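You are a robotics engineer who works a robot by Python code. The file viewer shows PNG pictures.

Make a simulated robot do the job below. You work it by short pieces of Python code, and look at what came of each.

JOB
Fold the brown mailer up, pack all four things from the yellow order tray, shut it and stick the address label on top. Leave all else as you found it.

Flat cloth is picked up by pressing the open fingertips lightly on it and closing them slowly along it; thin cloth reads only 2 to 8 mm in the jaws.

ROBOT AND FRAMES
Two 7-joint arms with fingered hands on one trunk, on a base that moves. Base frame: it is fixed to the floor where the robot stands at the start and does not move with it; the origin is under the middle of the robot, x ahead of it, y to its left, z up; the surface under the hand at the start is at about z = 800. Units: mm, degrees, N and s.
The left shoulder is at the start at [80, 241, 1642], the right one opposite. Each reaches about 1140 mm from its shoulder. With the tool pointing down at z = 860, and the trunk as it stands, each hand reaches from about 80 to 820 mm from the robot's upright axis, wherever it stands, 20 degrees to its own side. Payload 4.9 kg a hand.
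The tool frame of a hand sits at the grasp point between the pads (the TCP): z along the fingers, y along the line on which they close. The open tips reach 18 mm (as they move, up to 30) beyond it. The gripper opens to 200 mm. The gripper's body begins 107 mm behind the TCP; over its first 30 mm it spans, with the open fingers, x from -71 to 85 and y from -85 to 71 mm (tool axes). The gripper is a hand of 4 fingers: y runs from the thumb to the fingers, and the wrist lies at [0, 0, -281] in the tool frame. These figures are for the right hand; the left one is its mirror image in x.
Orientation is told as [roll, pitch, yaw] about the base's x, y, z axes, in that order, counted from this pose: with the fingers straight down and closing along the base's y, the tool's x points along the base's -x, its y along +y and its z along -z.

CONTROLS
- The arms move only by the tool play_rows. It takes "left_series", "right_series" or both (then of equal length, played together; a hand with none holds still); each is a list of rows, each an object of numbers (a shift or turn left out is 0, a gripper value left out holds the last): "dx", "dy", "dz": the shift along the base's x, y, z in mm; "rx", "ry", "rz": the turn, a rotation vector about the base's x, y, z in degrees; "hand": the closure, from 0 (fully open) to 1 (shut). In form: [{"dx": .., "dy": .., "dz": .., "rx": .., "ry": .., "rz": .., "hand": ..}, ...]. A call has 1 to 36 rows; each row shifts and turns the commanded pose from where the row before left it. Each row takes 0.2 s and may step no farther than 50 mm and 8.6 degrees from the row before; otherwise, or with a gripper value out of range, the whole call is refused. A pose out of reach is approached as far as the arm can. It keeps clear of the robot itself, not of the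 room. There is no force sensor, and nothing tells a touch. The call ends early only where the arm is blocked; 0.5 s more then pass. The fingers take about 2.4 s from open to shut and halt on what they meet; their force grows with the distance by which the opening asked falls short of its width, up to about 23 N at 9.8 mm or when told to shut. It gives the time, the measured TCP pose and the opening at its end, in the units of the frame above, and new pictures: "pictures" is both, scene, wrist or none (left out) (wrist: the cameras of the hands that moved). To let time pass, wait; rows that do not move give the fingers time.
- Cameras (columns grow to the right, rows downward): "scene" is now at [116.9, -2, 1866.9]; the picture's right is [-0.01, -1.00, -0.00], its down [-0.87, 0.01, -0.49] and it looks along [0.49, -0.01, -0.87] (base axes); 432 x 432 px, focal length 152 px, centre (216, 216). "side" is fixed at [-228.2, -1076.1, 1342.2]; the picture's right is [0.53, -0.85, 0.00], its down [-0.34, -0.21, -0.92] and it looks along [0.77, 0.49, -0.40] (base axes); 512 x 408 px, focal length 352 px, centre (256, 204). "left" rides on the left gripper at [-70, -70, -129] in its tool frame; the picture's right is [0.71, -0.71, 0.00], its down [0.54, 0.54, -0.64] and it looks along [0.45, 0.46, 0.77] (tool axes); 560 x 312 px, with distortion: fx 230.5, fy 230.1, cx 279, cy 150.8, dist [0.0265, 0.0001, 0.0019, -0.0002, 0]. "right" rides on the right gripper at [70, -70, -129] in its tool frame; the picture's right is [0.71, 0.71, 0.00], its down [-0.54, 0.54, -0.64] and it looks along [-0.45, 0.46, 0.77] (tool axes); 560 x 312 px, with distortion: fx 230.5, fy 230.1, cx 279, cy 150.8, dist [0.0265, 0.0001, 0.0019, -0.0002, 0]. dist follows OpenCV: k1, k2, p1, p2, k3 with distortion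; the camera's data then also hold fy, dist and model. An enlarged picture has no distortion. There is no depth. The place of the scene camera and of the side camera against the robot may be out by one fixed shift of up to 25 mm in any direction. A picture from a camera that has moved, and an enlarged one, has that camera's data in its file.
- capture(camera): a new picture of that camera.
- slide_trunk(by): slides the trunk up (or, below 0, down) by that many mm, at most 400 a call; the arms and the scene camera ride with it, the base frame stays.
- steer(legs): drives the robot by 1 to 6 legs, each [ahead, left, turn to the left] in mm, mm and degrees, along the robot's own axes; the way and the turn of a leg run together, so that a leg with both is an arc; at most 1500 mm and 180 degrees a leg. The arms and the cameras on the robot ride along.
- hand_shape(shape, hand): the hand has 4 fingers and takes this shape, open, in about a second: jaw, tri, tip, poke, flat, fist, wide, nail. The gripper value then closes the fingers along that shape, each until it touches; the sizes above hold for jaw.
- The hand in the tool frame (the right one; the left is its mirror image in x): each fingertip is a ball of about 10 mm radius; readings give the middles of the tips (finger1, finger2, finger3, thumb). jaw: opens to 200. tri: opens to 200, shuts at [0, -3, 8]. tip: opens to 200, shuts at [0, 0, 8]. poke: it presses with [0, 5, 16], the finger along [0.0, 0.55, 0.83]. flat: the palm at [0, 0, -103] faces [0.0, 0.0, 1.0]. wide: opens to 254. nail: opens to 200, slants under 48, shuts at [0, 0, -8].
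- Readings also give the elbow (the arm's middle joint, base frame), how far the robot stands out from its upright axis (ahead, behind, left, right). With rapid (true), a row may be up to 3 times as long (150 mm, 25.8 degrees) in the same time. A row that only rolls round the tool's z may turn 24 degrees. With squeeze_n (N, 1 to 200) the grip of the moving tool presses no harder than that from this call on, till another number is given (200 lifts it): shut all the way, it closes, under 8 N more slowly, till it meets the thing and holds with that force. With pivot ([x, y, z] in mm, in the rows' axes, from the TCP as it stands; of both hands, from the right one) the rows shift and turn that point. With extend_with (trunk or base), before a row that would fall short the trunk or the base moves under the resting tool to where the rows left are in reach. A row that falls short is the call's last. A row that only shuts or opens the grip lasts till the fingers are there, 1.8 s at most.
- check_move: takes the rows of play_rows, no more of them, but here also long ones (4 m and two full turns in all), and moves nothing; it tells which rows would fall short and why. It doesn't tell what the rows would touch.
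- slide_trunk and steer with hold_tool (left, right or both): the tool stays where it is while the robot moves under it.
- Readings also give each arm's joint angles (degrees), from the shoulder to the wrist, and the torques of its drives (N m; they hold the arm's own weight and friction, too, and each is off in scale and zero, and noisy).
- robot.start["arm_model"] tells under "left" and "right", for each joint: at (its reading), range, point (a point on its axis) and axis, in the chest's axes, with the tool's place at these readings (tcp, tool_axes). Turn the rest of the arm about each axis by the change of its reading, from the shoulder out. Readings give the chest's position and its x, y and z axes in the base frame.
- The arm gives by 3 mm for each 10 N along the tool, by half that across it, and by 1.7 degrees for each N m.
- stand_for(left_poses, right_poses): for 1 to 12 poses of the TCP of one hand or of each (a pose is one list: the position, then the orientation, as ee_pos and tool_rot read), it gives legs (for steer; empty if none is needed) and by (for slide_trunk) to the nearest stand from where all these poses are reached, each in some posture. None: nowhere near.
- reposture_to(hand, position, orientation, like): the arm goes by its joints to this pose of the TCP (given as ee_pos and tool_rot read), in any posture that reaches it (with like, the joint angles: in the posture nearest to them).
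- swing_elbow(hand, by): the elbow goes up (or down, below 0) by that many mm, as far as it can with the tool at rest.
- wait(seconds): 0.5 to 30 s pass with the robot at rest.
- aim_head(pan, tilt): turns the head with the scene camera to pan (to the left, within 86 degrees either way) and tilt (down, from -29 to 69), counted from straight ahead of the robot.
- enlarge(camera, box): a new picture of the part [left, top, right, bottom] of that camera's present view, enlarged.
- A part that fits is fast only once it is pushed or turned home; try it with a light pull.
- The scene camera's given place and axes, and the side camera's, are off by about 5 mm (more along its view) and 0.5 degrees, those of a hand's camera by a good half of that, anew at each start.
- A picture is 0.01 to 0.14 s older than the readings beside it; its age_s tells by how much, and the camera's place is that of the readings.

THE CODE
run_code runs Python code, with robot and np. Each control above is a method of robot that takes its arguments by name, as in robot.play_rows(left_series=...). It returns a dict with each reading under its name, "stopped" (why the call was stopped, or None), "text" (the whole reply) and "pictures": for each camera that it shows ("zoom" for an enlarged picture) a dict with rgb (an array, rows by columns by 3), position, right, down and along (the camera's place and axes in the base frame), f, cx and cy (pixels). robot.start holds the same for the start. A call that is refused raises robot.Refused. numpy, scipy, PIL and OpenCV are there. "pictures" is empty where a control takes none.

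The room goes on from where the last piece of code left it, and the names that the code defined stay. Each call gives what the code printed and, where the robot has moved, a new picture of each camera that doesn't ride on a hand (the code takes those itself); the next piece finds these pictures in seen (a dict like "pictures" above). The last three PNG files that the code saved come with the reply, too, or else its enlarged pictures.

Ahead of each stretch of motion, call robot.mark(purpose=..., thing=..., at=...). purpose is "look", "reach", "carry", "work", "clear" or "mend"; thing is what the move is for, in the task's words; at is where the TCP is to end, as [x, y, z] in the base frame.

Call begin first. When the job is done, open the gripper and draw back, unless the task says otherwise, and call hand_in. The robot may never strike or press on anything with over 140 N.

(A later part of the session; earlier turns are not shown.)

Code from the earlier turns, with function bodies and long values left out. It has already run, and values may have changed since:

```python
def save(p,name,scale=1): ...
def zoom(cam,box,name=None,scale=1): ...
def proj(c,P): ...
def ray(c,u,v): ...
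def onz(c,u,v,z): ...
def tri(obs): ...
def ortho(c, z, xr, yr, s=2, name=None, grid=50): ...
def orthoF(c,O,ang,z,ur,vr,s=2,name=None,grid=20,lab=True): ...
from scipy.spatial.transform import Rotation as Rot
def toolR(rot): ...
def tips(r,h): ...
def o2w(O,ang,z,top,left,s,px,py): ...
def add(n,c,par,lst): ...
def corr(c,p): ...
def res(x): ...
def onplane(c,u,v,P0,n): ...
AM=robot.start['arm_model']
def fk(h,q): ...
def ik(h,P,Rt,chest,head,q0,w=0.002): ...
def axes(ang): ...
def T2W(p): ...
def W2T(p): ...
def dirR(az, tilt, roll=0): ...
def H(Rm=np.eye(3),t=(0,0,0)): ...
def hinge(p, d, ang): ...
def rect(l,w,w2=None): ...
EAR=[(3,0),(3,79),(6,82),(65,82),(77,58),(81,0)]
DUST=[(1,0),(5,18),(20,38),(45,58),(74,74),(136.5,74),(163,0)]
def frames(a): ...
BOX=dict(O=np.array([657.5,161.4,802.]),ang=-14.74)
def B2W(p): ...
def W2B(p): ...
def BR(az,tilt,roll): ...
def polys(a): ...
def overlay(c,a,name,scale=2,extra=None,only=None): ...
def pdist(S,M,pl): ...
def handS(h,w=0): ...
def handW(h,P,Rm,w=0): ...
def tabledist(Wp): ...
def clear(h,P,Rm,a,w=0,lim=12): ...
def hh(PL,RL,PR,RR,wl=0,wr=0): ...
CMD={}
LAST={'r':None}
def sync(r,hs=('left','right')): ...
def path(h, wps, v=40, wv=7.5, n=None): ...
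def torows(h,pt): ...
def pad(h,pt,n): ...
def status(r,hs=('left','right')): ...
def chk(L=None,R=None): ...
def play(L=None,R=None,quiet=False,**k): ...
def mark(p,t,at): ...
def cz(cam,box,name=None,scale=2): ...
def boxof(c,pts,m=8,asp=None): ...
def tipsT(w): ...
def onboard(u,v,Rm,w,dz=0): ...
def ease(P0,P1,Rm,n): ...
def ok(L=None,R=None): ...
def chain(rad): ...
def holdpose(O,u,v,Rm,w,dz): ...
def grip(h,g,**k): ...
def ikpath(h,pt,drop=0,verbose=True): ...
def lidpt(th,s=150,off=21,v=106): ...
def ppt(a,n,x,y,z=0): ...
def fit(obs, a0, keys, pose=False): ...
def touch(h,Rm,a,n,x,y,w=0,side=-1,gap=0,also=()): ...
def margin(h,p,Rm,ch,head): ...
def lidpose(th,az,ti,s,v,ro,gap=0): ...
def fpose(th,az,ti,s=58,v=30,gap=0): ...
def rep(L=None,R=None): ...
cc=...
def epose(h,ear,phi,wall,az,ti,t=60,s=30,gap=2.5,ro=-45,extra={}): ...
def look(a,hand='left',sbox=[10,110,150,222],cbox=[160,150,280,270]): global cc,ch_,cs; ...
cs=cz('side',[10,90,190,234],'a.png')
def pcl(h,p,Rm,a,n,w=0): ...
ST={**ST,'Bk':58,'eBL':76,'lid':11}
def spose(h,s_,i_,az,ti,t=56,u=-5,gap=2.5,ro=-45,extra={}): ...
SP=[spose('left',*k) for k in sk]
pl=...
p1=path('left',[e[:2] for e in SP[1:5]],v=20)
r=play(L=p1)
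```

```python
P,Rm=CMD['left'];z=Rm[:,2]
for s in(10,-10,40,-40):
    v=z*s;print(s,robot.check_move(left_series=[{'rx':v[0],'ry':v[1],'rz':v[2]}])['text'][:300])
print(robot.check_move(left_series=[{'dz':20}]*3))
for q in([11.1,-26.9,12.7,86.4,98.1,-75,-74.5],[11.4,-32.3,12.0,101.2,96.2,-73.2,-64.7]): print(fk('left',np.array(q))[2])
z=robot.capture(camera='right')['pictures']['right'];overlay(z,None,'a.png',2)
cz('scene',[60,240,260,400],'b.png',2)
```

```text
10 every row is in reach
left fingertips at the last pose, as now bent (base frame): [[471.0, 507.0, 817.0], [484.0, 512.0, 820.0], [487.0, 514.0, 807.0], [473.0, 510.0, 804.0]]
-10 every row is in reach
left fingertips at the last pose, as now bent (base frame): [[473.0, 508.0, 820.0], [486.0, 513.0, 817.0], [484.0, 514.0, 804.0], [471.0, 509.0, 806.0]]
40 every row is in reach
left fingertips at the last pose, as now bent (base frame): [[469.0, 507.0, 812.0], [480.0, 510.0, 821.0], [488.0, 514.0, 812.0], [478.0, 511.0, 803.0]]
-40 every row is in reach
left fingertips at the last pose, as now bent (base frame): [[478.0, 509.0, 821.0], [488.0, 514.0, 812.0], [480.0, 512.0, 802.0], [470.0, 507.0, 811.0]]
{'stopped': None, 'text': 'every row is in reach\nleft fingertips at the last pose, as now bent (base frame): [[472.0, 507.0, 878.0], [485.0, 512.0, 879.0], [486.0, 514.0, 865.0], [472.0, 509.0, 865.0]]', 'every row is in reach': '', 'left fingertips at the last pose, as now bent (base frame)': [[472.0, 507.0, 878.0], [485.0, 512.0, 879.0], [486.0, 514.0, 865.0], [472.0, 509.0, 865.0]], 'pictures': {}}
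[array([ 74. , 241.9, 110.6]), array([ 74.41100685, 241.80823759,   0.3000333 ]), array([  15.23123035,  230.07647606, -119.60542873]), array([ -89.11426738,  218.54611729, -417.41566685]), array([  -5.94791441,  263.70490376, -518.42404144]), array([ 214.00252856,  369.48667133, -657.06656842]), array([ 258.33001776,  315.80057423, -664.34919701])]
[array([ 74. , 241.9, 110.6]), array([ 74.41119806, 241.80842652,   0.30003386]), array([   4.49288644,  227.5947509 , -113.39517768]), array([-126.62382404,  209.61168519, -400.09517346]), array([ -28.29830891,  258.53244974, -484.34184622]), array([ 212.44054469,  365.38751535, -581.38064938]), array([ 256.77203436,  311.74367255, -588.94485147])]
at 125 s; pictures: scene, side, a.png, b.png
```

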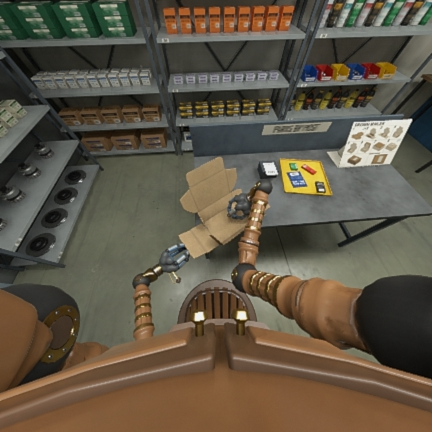

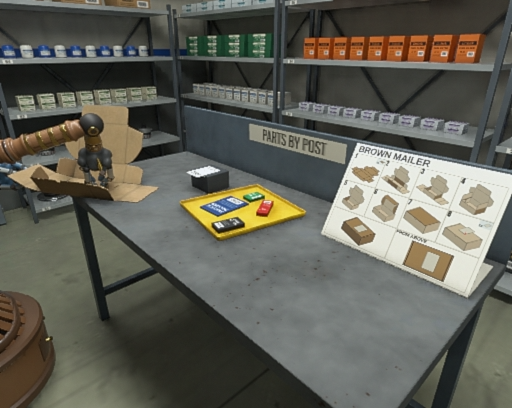

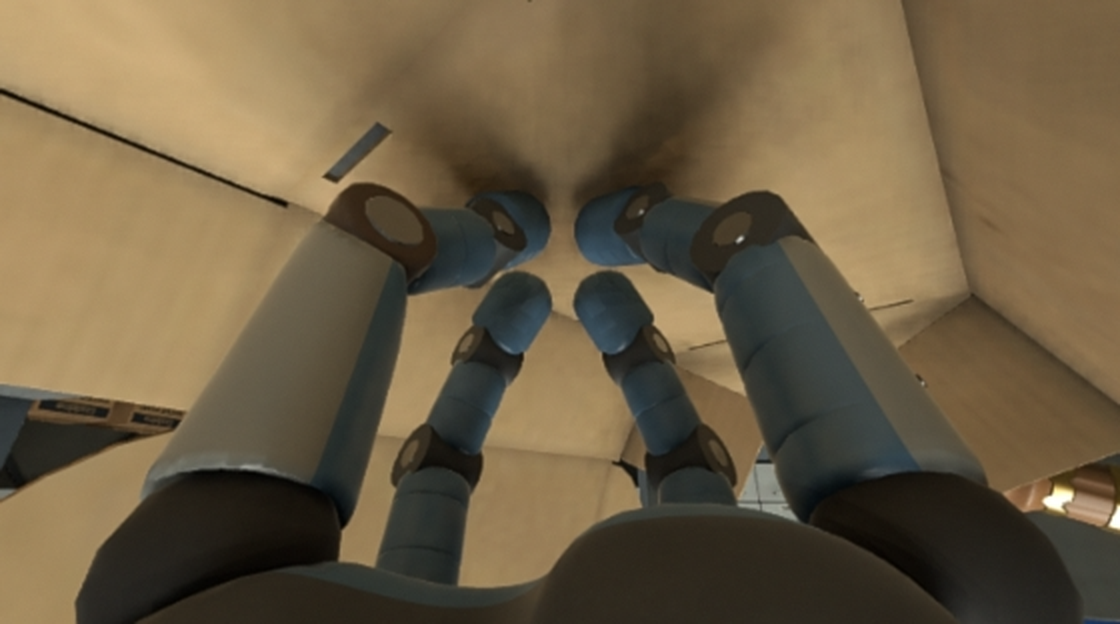

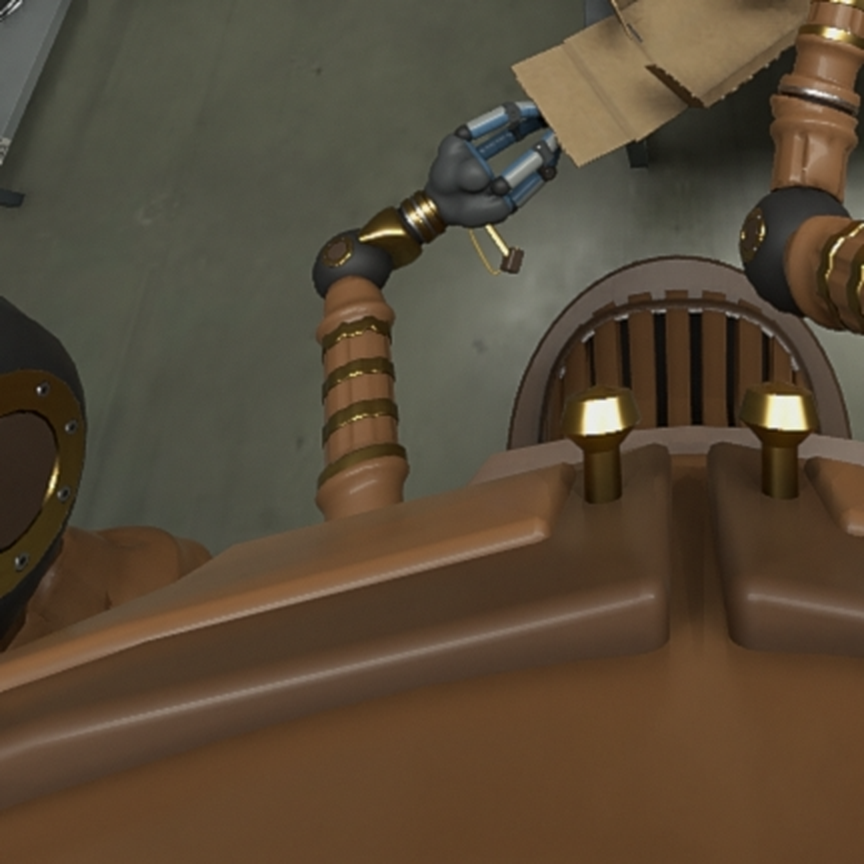

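```python
mark('mend','left side wall of the mailer',CMD['left'][0])
r=robot.swing_elbow(hand='left',by=20);LAST['r']=r
print(r['text'])
```

```text
t: 127.0
left_ee_pos: [476.6, 519.2, 812.0]
left_tool_rot: [81.2, -44.4, -152.8]
left_gripper_width: 0.3
left_shape: jaw
left_fingertips: [[-9.3, 0.3, 9.7], [0.2, 9.8, 9.4], [9.9, 1.2, 9.3], [-0.1, -9.3, 8.9]]
left_joint angles: [-15.2, -36.6, 20.0, 101.1, 110.7, -57.0, -69.1]
left_joint torques: [1.63, -4.14, 3.06, 9.75, 2.28, -0.4, 0.34]
left_elbow: [19.9, 849.5, 1045.3]
right_ee_pos: [596.3, 207.9, 828.8]
right_tool_rot: [19.5, -18.4, 16.6]
right_gripper_width: 19.8
right_shape: jaw
right_fingertips: [[18.8, -0.1, 8.0], [-0.1, 19.8, 8.0], [-19.3, -0.2, 9.2], [-0.3, -20.4, 7.8]]
right_joint angles: [-59.9, 21.3, 74.7, 99.9, 6.3, -108.8, -139.7]
right_joint torques: [-1.67, 13.93, -7.45, 10.25, 1.11, -0.31, -0.2]
right_elbow: [206.9, 334.7, 1011.6]
trunk travel left (down, up): [-443.0, 397.0]
robot x, y, heading: [57.3, 507.1, -18.8]
stands out: [674.0, 300.0, 427.0, 347.0]
chest position: [56.6, 503.8, 1425.5]
chest axes: [[0.9474, -0.32, -0.0016], [0.32, 0.9474, -0.0008], [0.0017, 0.0002, 1.0]]
head pan, tilt: [-0.7, 60.2]
at 127 s; pictures: scene, side
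```

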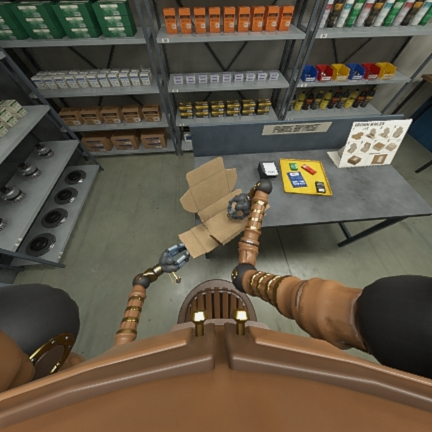

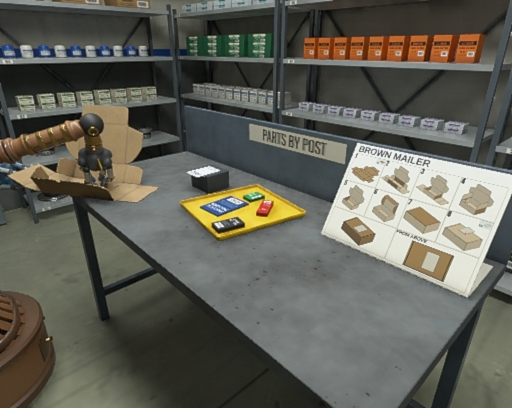

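```python
p1=path('left',[e[:2] for e in SP[1:5]],v=20)
print(len(p1),ok(L=p1))
mark('work','left side wall of the mailer',p1[-1][0])
r=play(L=p1);print(r['left_elbow'])
look({**SP[4][2],'eFL':90,'eBL':90},'left',[10,90,190,234],[165,150,285,270])
```

```text
11 True
left B [ -5.9 145.3 148.7] err [-0.9  0.9 -0.3] rot 0.3 w 0.3 q [-24.7, -31.9, 14.1, 131.5, 55.1, -48.5, -6.9] tq [1.81, -0.95, 1.44, 11.46, 1.55, 1.16, 0.38] 
   tips [[-9.3, 0.3, 9.7], [0.2, 9.8, 9.4], [10.2, -0.5, 9.1], [-0.1, -9.3, 8.9]]
t 130.4 stopped None
[68.4, 850.0, 1022.0]
at 130 s; pictures: scene, side, a.png, b.png, c.png
```

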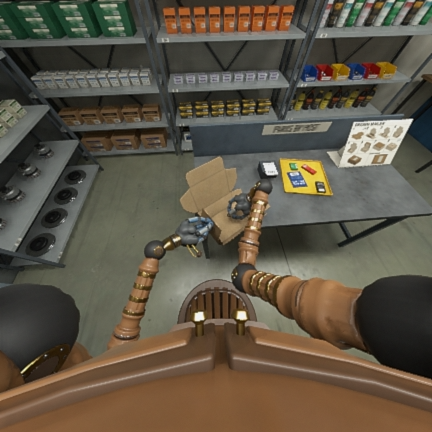

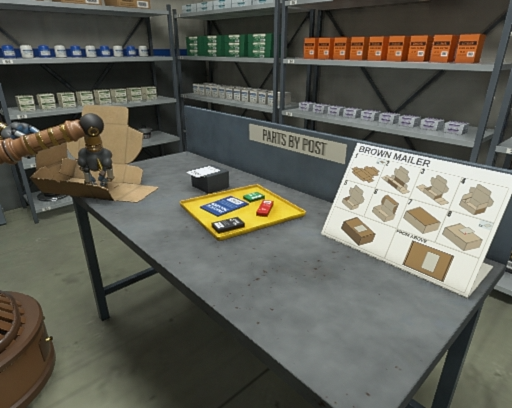

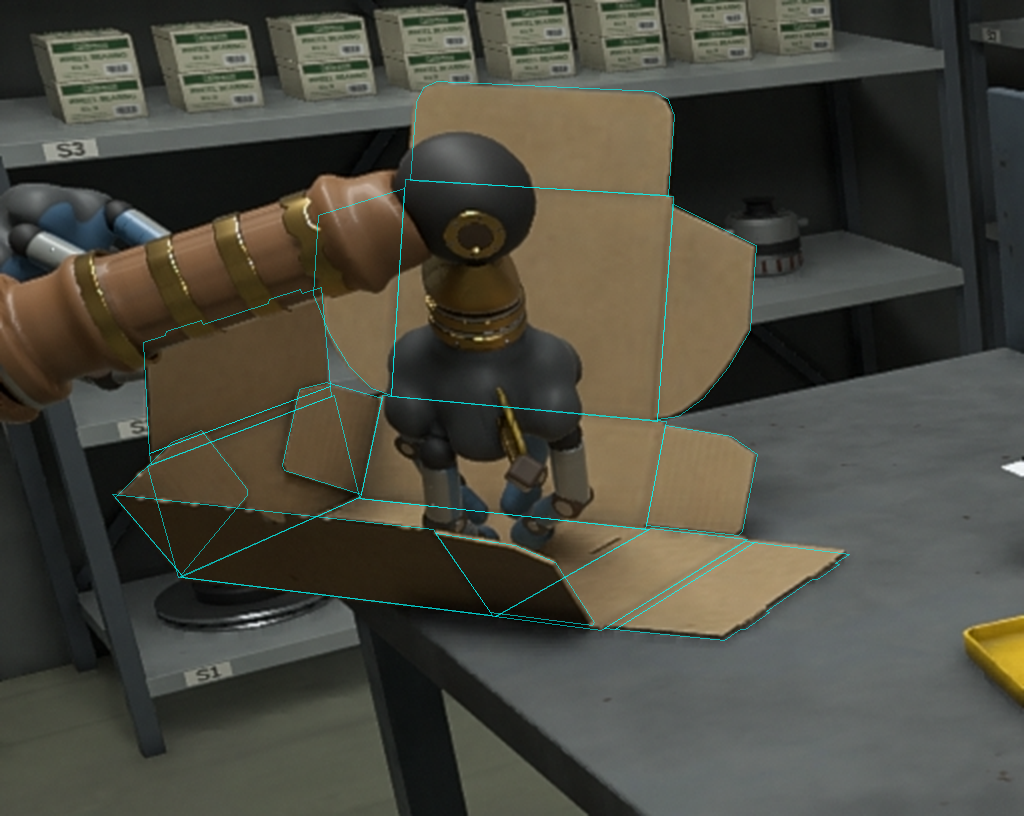

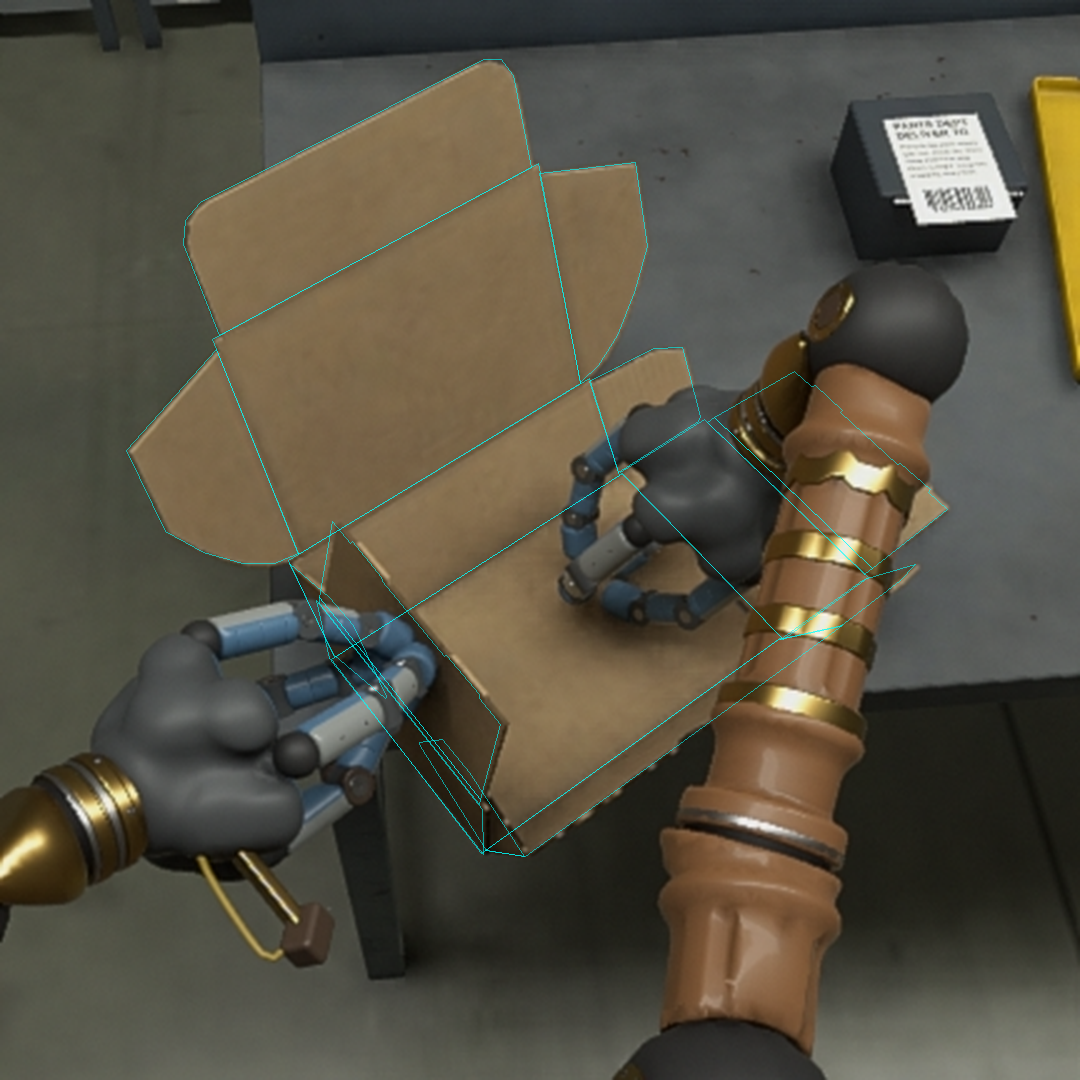

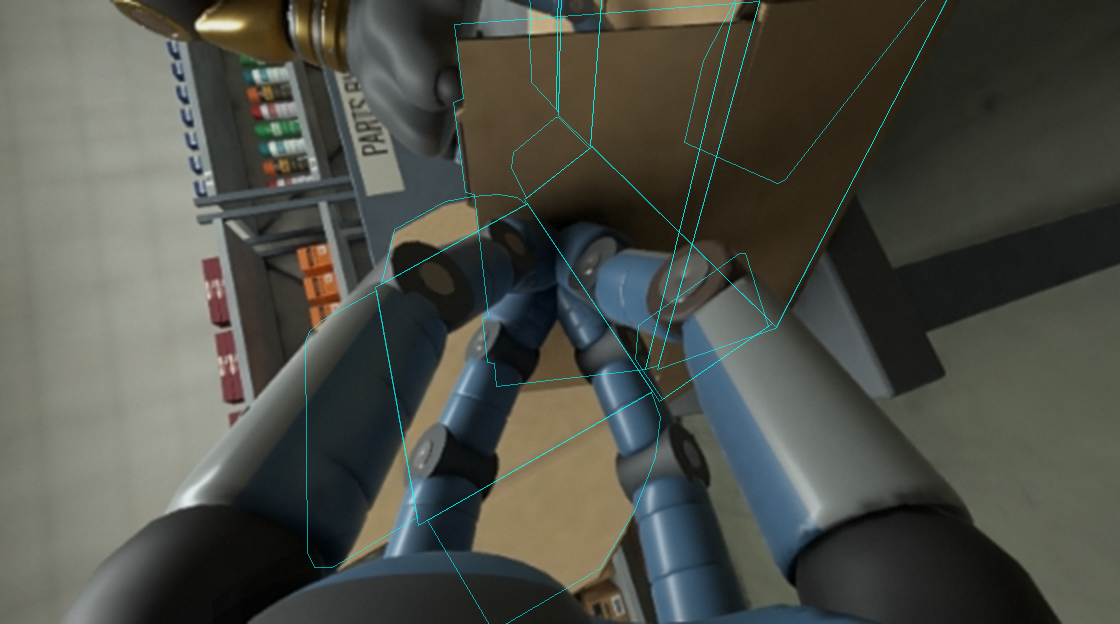

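```python
print(EAR,DUST)
ST.update(sL=89,iL=12,eFL=90,eBL=90)
_chain0=chain
def chain(rad):
    if rad<=110: return _chain0(rad)
    x=(rad-110)/27;al=np.radians(-35*x)
    b=np.array([57.,-105]);tp=np.array([rad,8-17*x**1.3]);j=tp+27*np.array([np.sin(al),-np.cos(al)]);d=j-b;Ld=np.linalg.norm(d);l1,l2=61.,41.
    Ld2=min(Ld,l1+l2-.01);a=(l1*l1-l2*l2+Ld2*Ld2)/(2*Ld2);hh_=np.sqrt(max(l1*l1-a*a,0));e=d/Ld;n=np.array([e[1],-e[0]])
    return [b,b+a*e+hh_*n,j,tp]
print(np.round(chain(137)),np.round(chain(100)))
print('now', (axes(BOX['ang']).T@CMD['right'][1]).round(2))
for ro in(0,90,180,-90):
    Rm=BR(90,26,ro);P=B2W(np.array([3,-175,60.]))
    cam=W2B(P+Rm@np.array([74,-74,-138]))
    print(ro,'cam',cam.round(),'dR',round(np.degrees(Rot.from_matrix(Rm@CMD['right'][1].T).magnitude())),rep(R=path('right',[(B2W(np.array([0,-100,180.])),None),(P,Rm)])), margin('right',P,Rm,np.array(r['chest position']),-18.8))
for ti in(20,26,32,38):
  for v in(-215,-200,-185,-170,-155):
    Rm=BR(90,ti,0)
    lo=(handS('right',254)[:,:3]@Rm.T)[:,2].min()
    P=B2W(np.array([3,v,14-lo]));tp=W2B(P+Rm@np.array([0,137,-9]))
    print(ti,v,'tip',tp.round(),clear('right',P,Rm,ST,254,lim=15))
```

```text
[(3, 0), (3, 79), (6, 82), (65, 82), (77, 58), (81, 0)] [(1, 0), (5, 18), (20, 38), (45, 58), (74, 74), (136.5, 74), (163, 0)]
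[[  57. -105.]
 [ 106.  -69.]
 [ 122.  -31.]
 [ 137.   -9.]] [[  57. -105.]
 [  98.  -60.]
 [ 102.  -19.]
 [ 100.    8.]]
now [[-0.95 -0.1   0.3 ]
 [ 0.01  0.94  0.34]
 [-0.32  0.32 -0.89]]
0 cam [ -71. -302.  152.] dR 20 every row is in reach 6
90 cam [  77. -302.  152.] dR 85 right hand would fall short: row 17, 18 (row 17: joint 7 at its end (1 is at the shoulder); short by 17.0 mm and 5.0 degrees; another posture of the arm reaches the last pose; with extend_with the robot looks for a place from whic -17
180 cam [  77. -169.  216.] dR 173 right hand would fall short: row 17, 18, 19, 20, 21, 22, 23, 24, 25, 26, 27, 28, 29, 30 (row 17: joint 7 at its end (1 is at the shoulder); short by 5.0 mm and 7.0 degrees; another posture of the arm reaches the last pose; with ex 12
-90 cam [ -71. -169.  216.] dR 98 every row is in reach 24
20 -215 tip [  3. -89. 108.] eBR/tip:10 eFR/tip:8 table/0:7
20 -200 tip [  3. -74. 108.] eBR/tip:4 eBR/fing:12 eFR/tip:2 eFR/fing:10 table/0:7
20 -185 tip [  3. -59. 108.] eBR/tip:-2 eBR/fing:6 eFR/tip:-3 eFR/fing:3 iR/tip:10 table/0:7
20 -170 tip [  3. -44. 108.] dR/tip:13 dR/fing:13 eBR/tip:-4 eBR/fing:4 eFR/tip:-5 eFR/fing:1 iR/tip:4 table/0:7
20 -155 tip [  3. -29. 108.] dR/tip:3 dR/fing:3 eBR/tip:-5 eBR/fing:3 eFR/tip:-6 eFR/fing:-0 iR/tip:4 table/0:7
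26 -215 tip [  3. -96. 134.] table/0:7
26 -200 tip [  3. -81. 134.] eBR/tip:11 eFR/tip:9 table/0:7
26 -185 tip [  3. -66. 134.] eBR/tip:5 eFR/tip:4 iR/tip:7 table/0:7
26 -170 tip [  3. -51. 134.] dR/tip:7 dR/fing:11 eBR/tip:4 eFR/tip:2 eFR/fing:13 iR/tip:4 table/0:7
26 -155 tip [  3. -36. 134.] dR/tip:-4 dR/fing:3 eBR/tip:3 eFR/tip:1 eFR/fing:12 iR/tip:4 table/0:7
32 -215 tip [   3. -104.  159.] table/0:7
32 -200 tip [  3. -89. 159.] iR/tip:13 table/0:7
32 -185 tip [  3. -74. 159.] dR/tip:14 eBR/tip:15 eFR/tip:12 iR/tip:4 table/0:7
32 -170 tip [  3. -59. 159.] dR/tip:2 dR/fing:10 eBR/tip:14 eFR/tip:11 iR/tip:4 table/0:7
32 -155 tip [  3. -44. 159.] dR/tip:-8 dR/fing:5 eBR/tip:13 eFR/tip:10 iR/tip:4 table/0:7
38 -215 tip [   3. -113.  183.] table/0:7
38 -200 tip [  3. -98. 183.] iR/tip:8 table/0:7
38 -185 tip [  3. -83. 183.] dR/tip:7 iR/tip:4 table/0:7
38 -170 tip [  3. -68. 183.] dR/tip:-4 dR/fing:11 iR/tip:4 table/0:7
38 -155 tip [  3. -53. 183.] dR/tip:-10 dR/fing:8 iR/tip:4 table/0:7
at 130 s; pictures: scene, side
```

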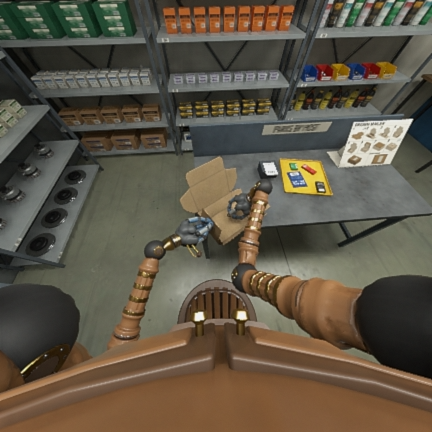

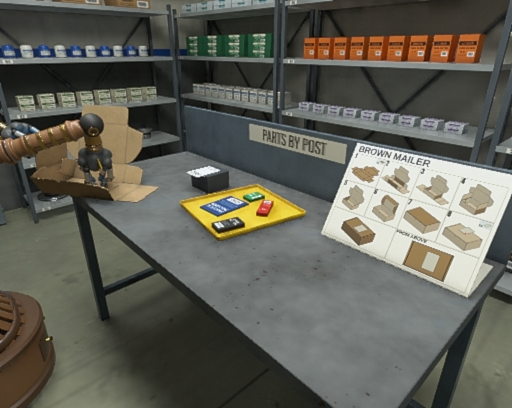

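```python
RS=BR(90,24,0)
Pl0,Rl0=CMD['left']
pb=spose('left',79,9,-90,80)  # only for the place
print(W2B(SP[4][0]).round(),W2B(SP[3][0]).round(), (axes(BOX['ang']).T@Rl0)[:,2].round(2))
PLb=B2W(np.array([-5,168,145.]))
pL=path('left',[(PLb,Rl0)],v=12)
Pr0,Rr0=CMD['right'];print(W2B(Pr0).round(1))
b0=W2B(Pr0)
pR=[(Pr0,Rr0,None)]+path('right',[(B2W(b0+[-3,-6,22]),Rr0,None,12),(B2W(np.array([10,-130,75.])),RS,0.6,30),(B2W(np.array([3,-240,90.])),RS,0.0,35)])
for p,Rm,hd in pR: print(W2B(p).round(),hd,clear('right',p,Rm,ST,20 if hd is None else 200*(1-hd),lim=20))
print(clear('right',pR[-1][0],RS,ST,254,lim=30), ok(L=pL,R=pR))
```

```text
[ -5. 144. 149.] [ -5. 191. 137.] [ 0.06 -0.92 -0.37]
[ 21.6 -54.5  21. ]
[ 22. -54.  21.] None base/tip:-2 base/fing:9 table/0:0
[ 20. -56.  32.] None base/tip:8 base/fing:20 table/0:11
[ 19. -60.  43.] None base/tip:19
[ 16. -78.  56.] 0.6 
[  12. -109.   69.] 0.6 
[   9. -139.   77.] 0.0 F/tip:9 Bk/tip:1 lid/tip:8 dR/tip:1 dR/fing:6 eBR/tip:-1 eBR/fing:16 eFR/tip:7 eFR/fing:19 tR/tip:19 iR/tip:15 table/0:18
[   7. -170.   83.] 0.0 dR/tip:12 dR/fing:14 eBR/tip:4 eFR/tip:8
[   5. -204.   88.] 0.0 eBR/tip:12 eFR/tip:11
[   3. -240.   90.] 0.0 
 True
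at 130 s; pictures: scene, side
```

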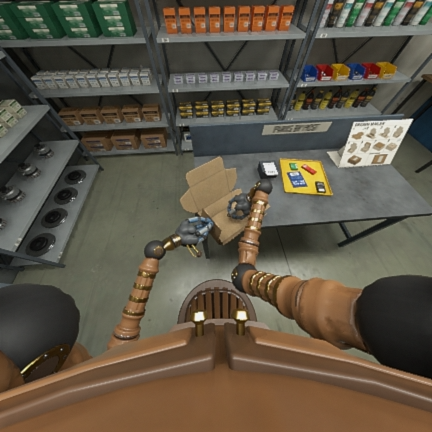

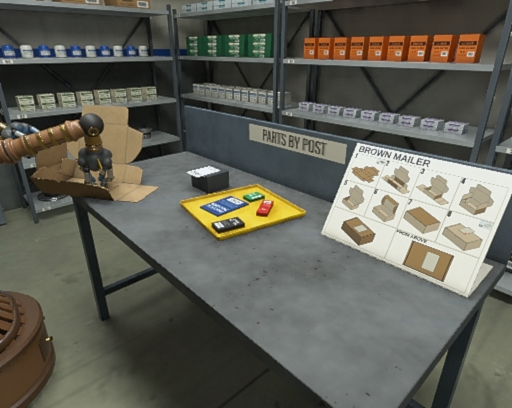

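```python
mark('reach','front and back walls of the mailer',pR[-1][0])
r=play(L=pL,R=pR)
r=robot.hand_shape(shape='wide',hand='right');LAST['r']=r;status(r,['right'])
ST.update(sL=79,iL=9,eFL=80,eBL=80)
look(ST,'right',[10,90,190,234],[165,150,285,270])
```

```text
left B [ -6.5 169.8 142.8] err [-1.5  1.8 -2.2] rot 0.4 w 0.3 q [-24.6, -34.8, 16.2, 132.0, 59.3, -48.2, -10.4] tq [1.84, -1.45, 2.36, 11.39, 1.54, 1.15, 0.36] 
   tips [[-9.3, 0.3, 9.7], [0.2, 9.8, 9.4], [10.2, -0.5, 9.1], [-0.1, -9.3, 8.9]]
right B [   4.6 -239.    94.2] err [1.6 1.  4.2] rot 0.5 w 198.3 q [42.0, 47.7, -62.3, 71.7, 64.1, -104.2, -105.8] tq [-0.78, 31.23, 6.55, 9.91, 1.16, -0.27, -0.07] 
   tips [[110.0, -0.1, 8.6], [-0.2, 109.9, 7.8], [-110.4, -0.4, 8.3], [-0.3, -110.6, 7.6]]
t 138.4 stopped None
right B [   4.6 -239.1   94.3] err [1.6 0.9 4.3] rot 0.5 w 250.4 q [42.0, 47.7, -62.3, 71.7, 64.1, -104.2, -105.8] tq [-1.26, 31.71, 6.85, 9.66, 1.24, -0.18, -0.13] 
   tips [[136.6, 0.1, -8.4], [0.4, 136.7, -8.6], [-137.1, 1.7, -8.7], [0.5, -136.9, -11.6]]
t 139.4 stopped None
at 139 s; pictures: scene, side, a.png, b.png, c.png
```

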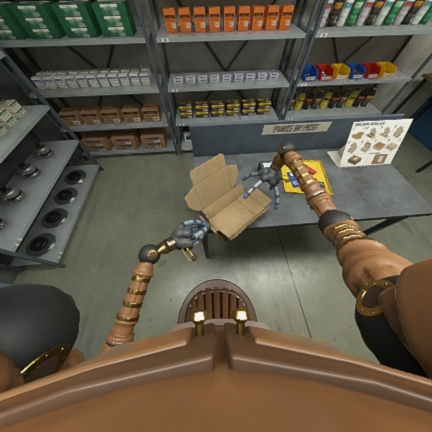

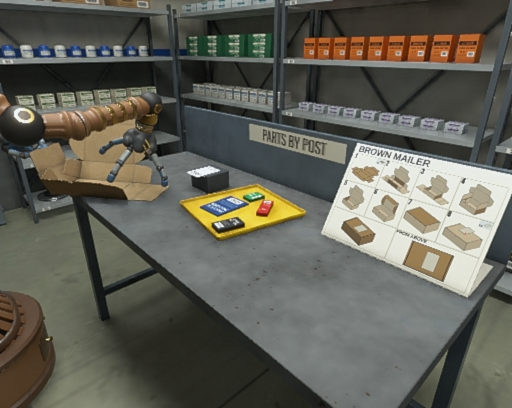

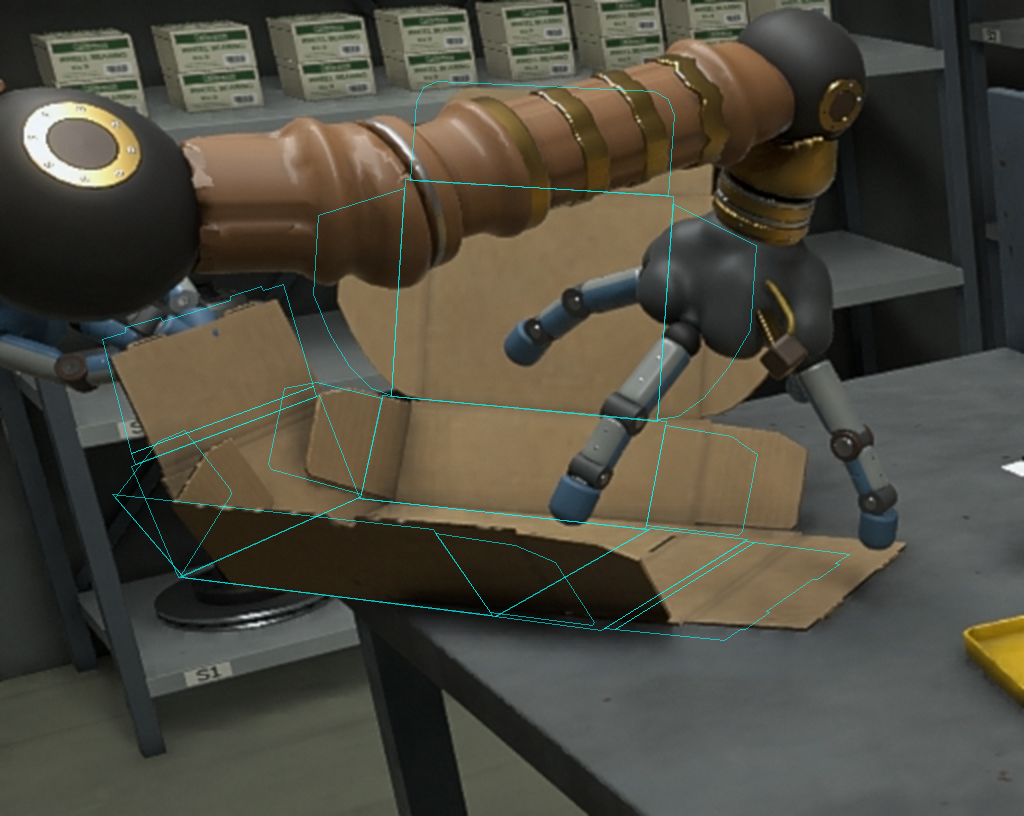

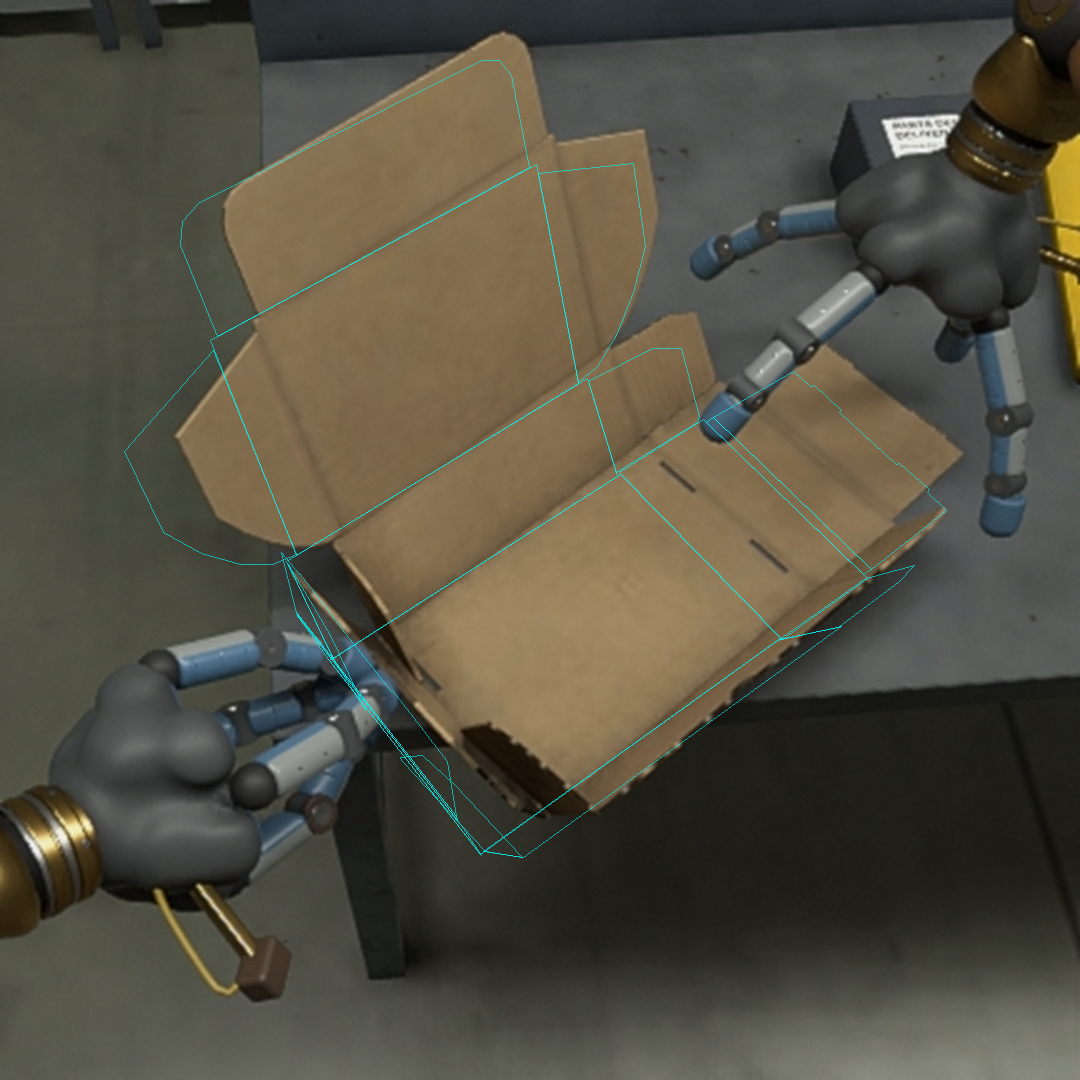

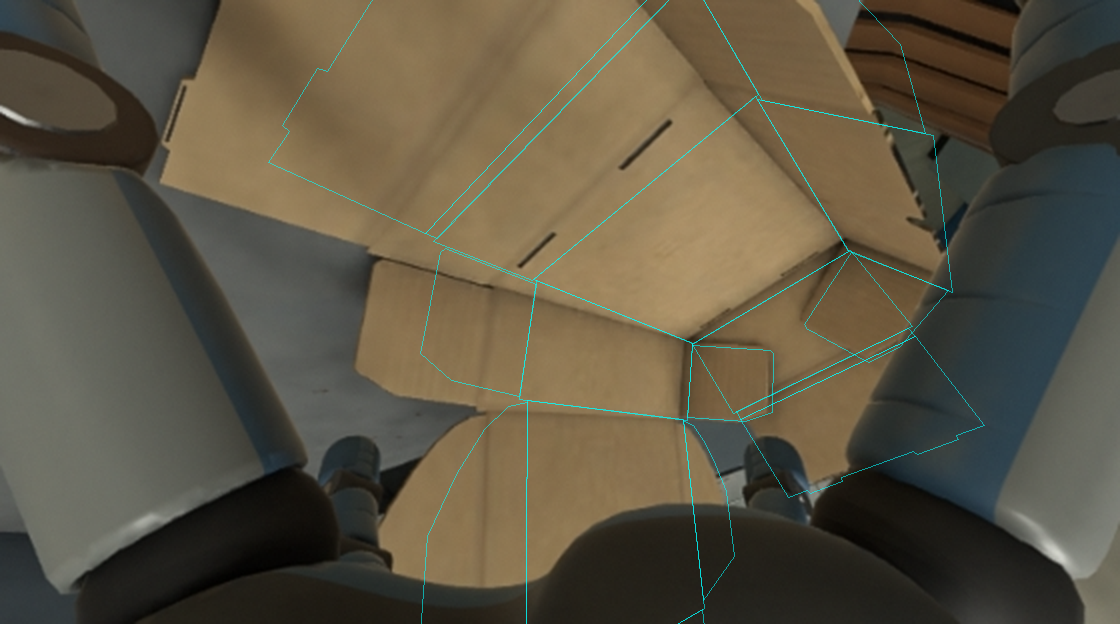

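```python
obs=[(cc,2.5,(661,463),'base',(64,-124.5,1.5)),(cc,2.5,(695,491),'base',(28,-124.5,1.5)),(cc,2.5,(752,541),'base',(-28,-124.5,1.5)),(cc,2.5,(787,572),'base',(-64,-124.5,1.5)),
(ch_,2,(621,167),'base',(-28,-124.5,1.5)),(ch_,2,(671,121),'base',(-64,-124.5,1.5)),(ch_,2,(520,266),'base',(64,-124.5,1.5)),(ch_,2,(554,234),'base',(28,-124.5,1.5)),
(ch_,2,(161,182),'iR',(80,81)),(cc,2.5,(963,454),'iR',(80,-81)),(cs,2,(906,542),'iR',(80,81)),(cs,2,(808,628),'iR',(80,-81)),
(cs,2,(112,352),'iL',(80,81)),(cs,2,(277,300),'iL',(80,-81)),(cc,2.5,(177,436),'dL',(74,-136.5)),(cc,2.5,(644,130),'dR',(74,136.5)),(cc,2.5,(335,545),'Bk',(83.5,128)),(cc,2.5,(596,811),'F',(84,-128)),
(cs,2,(806,448),'eBR',(77,58)),(ch_,2,(356,368),'eBR',(77,58)),(cs,2,(640,559),'eFR',(77,-58))]
a=fit(obs,ST,['Bk','lid','F','sL','dL'],pose=True)
ST.update(a);look(ST,'right',[10,90,190,234],[165,150,285,270]);print(r['chest position'],r['chest axes'])
```

```text
{'Bk': 59.9, 'lid': 8.0, 'F': 66.0, 'sL': 68.1, 'dL': 4.5} res [3.3 2.7 3.5 1.9 4.4 5.6 4.5 5.  5.  2.1 2.9 2.  1.9 2.2 3.8 0.5 2.5 1.6
 8.9 8.3 1.9] ('T', array([-93.8,  32. , 802. ]), np.float64(36.16))
[57.8, 500.8, 1425.5] [[0.9474, -0.32, -0.0028], [0.32, 0.9474, 0.0006], [0.0025, -0.0014, 1.0]]
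at 139 s; pictures: a.png, b.png, c.png
```

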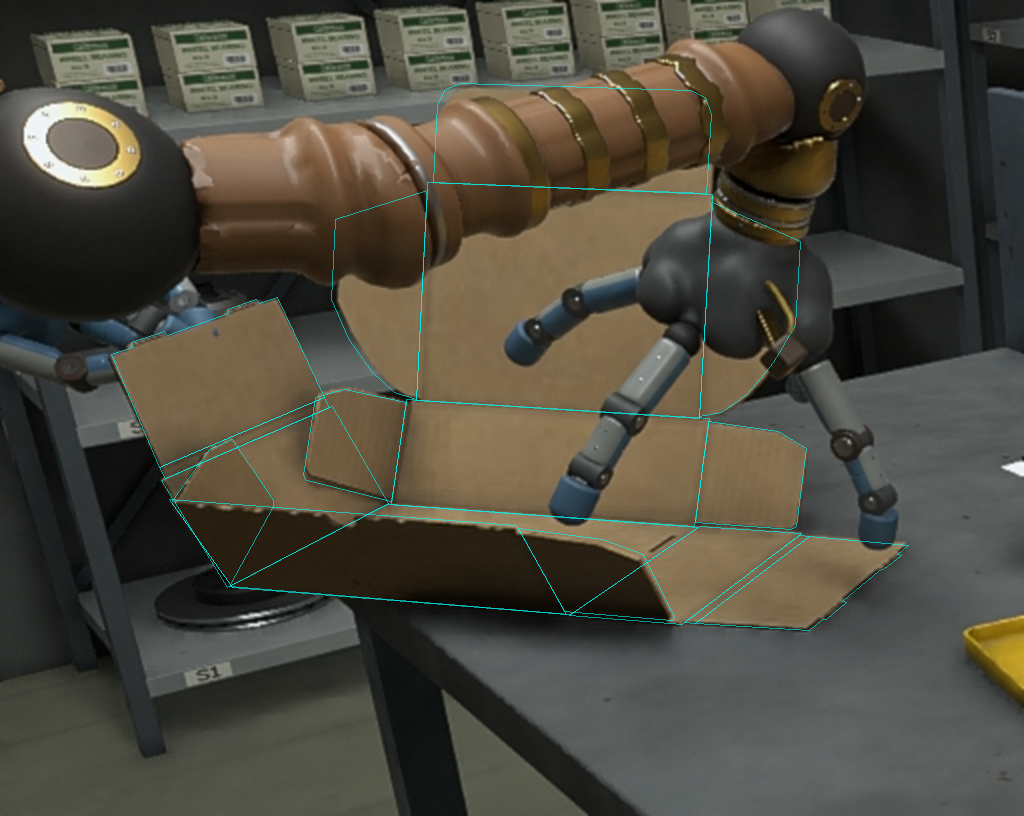

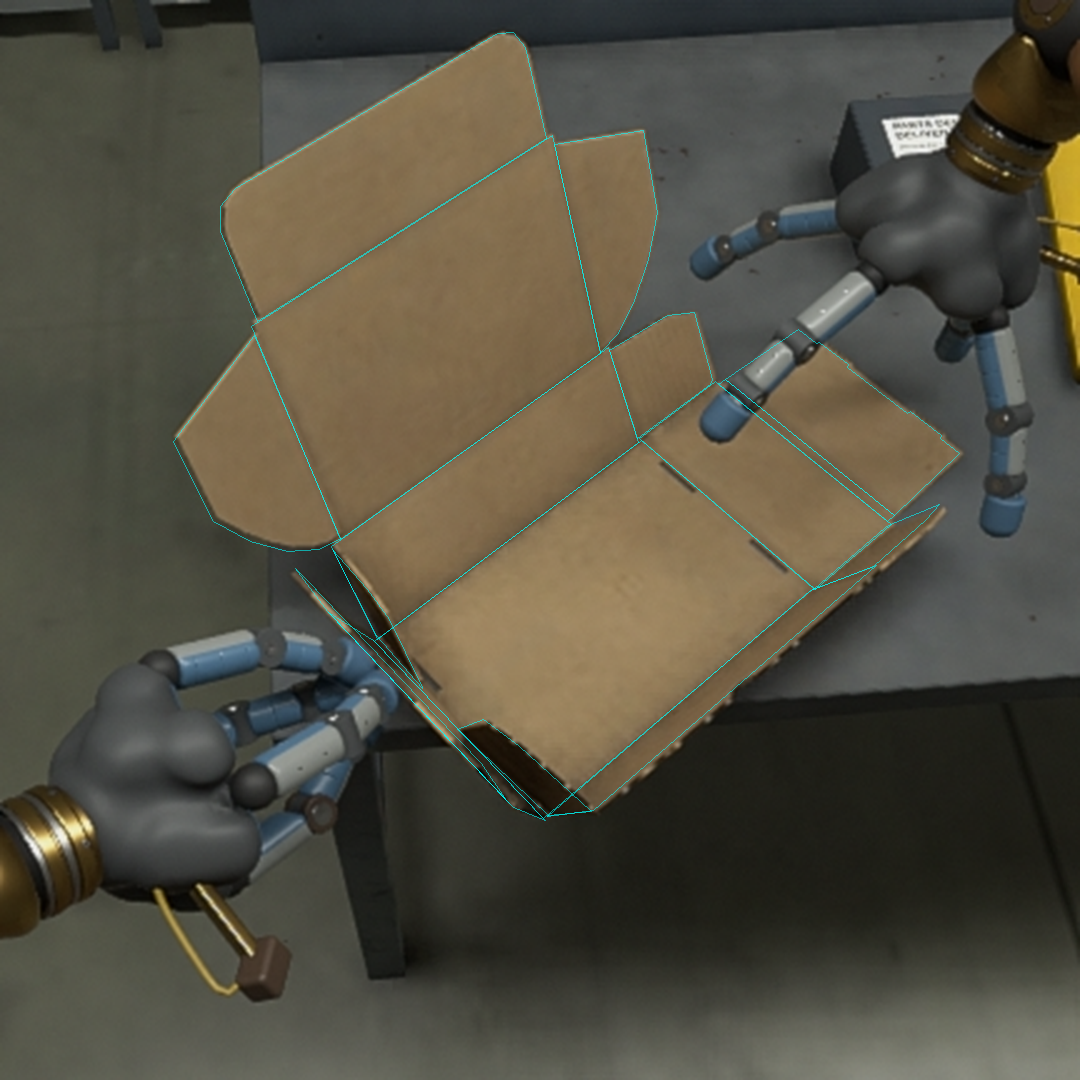

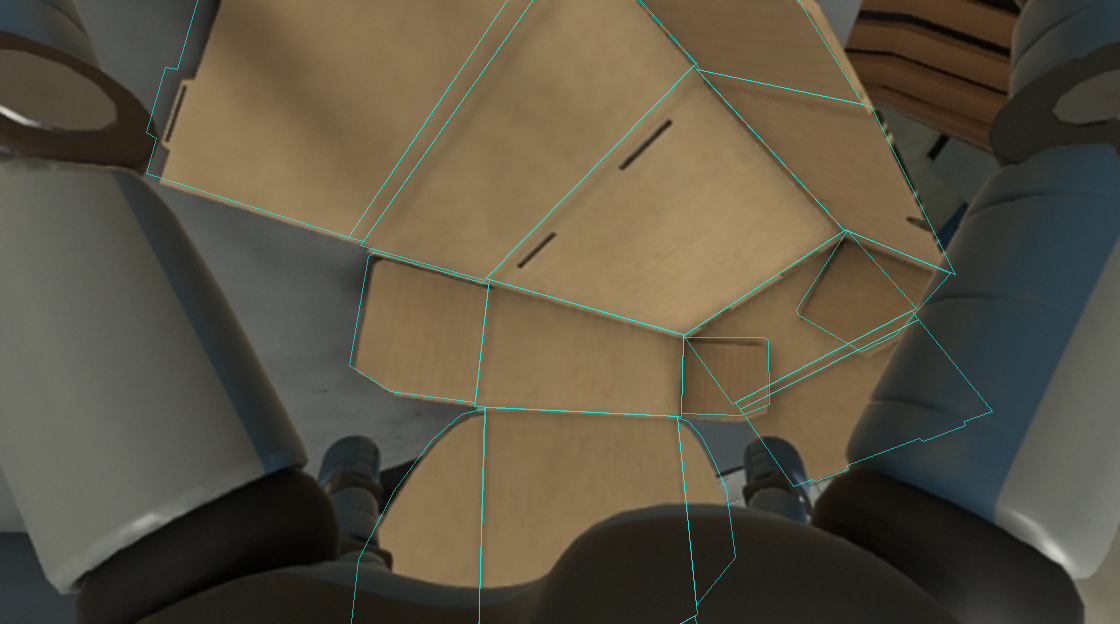

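```python
obs=obs[:18]+[(cs,2,(806,448),'eBR',(82,65)),(cs,2,(640,559),'eFR',(82,-65))]
obs=[o for o in obs if o[0] is not ch_ and o[2] not in[(621,167),(671,121),(520,266),(554,234),(161,182)]]
a=fit(obs,ST,['Bk','lid','F','sL'],pose=True);ST.update(a)
print(W2B(CMD['right'][0]).round(1),W2B(CMD['left'][0]).round(1))
R21=BR(90,21,0)
def strad(ti,w,vt,gap,u=3.5):
    Rm=BR(90,ti,0);tp=chain(w/2+10)[-1];lo=-(tp[0]*np.sin(np.radians(ti))+tp[1]*np.cos(np.radians(ti)))
    return B2W(np.array([u,vt-tp[1]*np.sin(np.radians(ti)),12.5+gap-lo])),Rm
for ti,w,vt in[(21,254,-200),(21,254,-185),(21,254,-172),(23,230,-168),(25,205,-165),(28,180,-163)]:
    P,Rm=strad(ti,w,vt,3);aa={**ST} if w>250 else {**ST,'F':np.interp(w,[180,245],[87,66]),'Bk':np.interp(w,[180,245],[87,60])}
    tp=chain(w/2+10)[-1]
    print(ti,w,vt,W2B(P).round(),'side tip',W2B(P+Rm@[tp[0],0,tp[1]]).round(),clear('right',P,Rm,aa,w,lim=15))
ER=np.array([1.6,0.9,4.3])@axes(BOX['ang']).T
P1,_=strad(21,254,-203,8);P2,_=strad(21,254,-174,3)
pR=path('right',[(P1-ER,R21,None,14),(P2-ER,R21,None,10)])
for p,Rm,hd in pR: print(W2B(p+ER).round(),clear('right',p+ER,Rm,ST,254,lim=12))
print(ok(R=pR))
```

```text
{'Bk': 61.1, 'lid': 5.0, 'F': 64.8, 'sL': 67.7} res [1.3 1.  1.6 0.5 1.  4.  2.9 2.3 2.  1.8 0.8 0.5 1.2 1.  1.6] ('T', array([-93.8,  30.4, 802. ]), np.float64(35.88))
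[ -15.8 -198.1   90. ] [  7.1 209.3 145. ]
21 254 -200 [   4. -197.   56.] side tip [-134. -200.   65.] eBR/tip:6 eBR/fing:13 eFR/tip:3 eFR/fing:11 table/0:8
21 254 -185 [   4. -182.   56.] side tip [-134. -185.   65.] eBR/tip:1 eBR/fing:7 eFR/tip:-3 eFR/fing:5 iR/tip:9 table/0:8
21 254 -172 [   3. -169.   56.] side tip [-133. -172.   65.] dR/tip:10 dR/fing:10 eBR/tip:0 eBR/fing:5 eFR/tip:-3 eFR/fing:3 iR/tip:6 table/0:8
23 230 -168 [   3. -168.   64.] side tip [-122. -168.   64.] dR/tip:10 dR/fing:8 eBR/tip:-4 eBR/fing:5 eFR/tip:-6 eFR/fing:2 iR/tip:6 table/0:8
25 205 -165 [   3. -168.   70.] side tip [-109. -165.   63.] dR/tip:13 dR/fing:4 eBR/tip:-1 eBR/fing:3 eFR/tip:-5 eFR/fing:1 iR/tip:6 table/0:8
28 180 -163 [   3. -167.   70.] side tip [ -97. -163.   62.] dR/fing:2 eBR/tip:2 eBR/fing:5 eFR/tip:-6 eFR/fing:-1 iR/tip:6 table/0:8
[  -5. -200.   79.] 
[   1. -201.   67.] eFR/tip:11
[   4. -199.   61.] eBR/tip:10 eFR/tip:7
[   5. -194.   58.] eBR/tip:7 eFR/tip:2 eFR/fing:12 table/0:11
[   5. -184.   57.] eBR/tip:3 eBR/fing:8 eFR/tip:-3 eFR/fing:7 iR/tip:10 table/0:9
[   3. -171.   56.] dR/tip:12 dR/fing:11 eBR/tip:0 eBR/fing:5 eFR/tip:-3 eFR/fing:3 iR/tip:6 table/0:8
True
at 139 s; pictures: scene, side
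```

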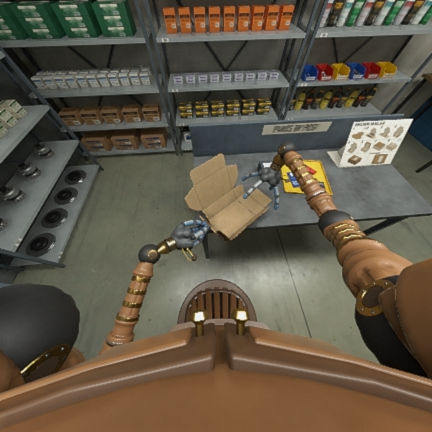

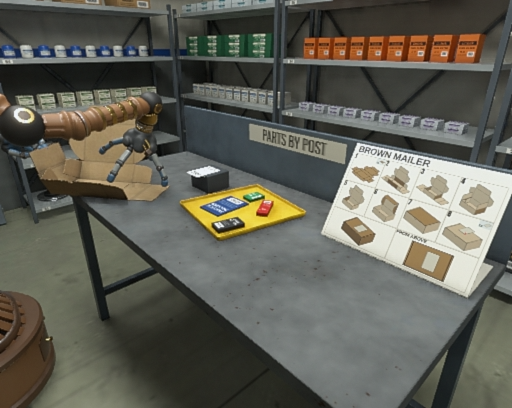

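```python
P1,_=strad(21,254,-203,9,2);P2,_=strad(21,254,-172,4,2)
pR=path('right',[(P1-ER,R21,None,14),(P2-ER,R21,None,10)])
mark('reach','front and back walls of the mailer',P2)
r=play(R=pR);print(W2B(tips(r,'right')).round(1))
look(ST,'right',[10,90,190,234],[165,150,285,270])
```

```text
right B [ 1.000e-01 -1.695e+02  5.820e+01] err [-0.3  0.2  5.3] rot 0.2 w 253.2 q [40.2, 45.5, -64.7, 72.2, 60.3, -101.2, -107.7] tq [-1.44, 30.45, 6.83, 9.21, 1.12, -0.33, -0.17] 
   tips [[138.1, -0.4, -9.2], [-0.4, 138.0, -9.2], [-138.3, 0.1, -9.6], [0.5, -136.9, -11.6]]
t 141.6 stopped None
[[-138.  -173.3   66.9]
 [   0.4  -44.1  116.7]
 [ 138.4 -172.7   66.9]
 [  -0.4 -301.3   19.5]]
at 142 s; pictures: scene, side, a.png, b.png, c.png
```

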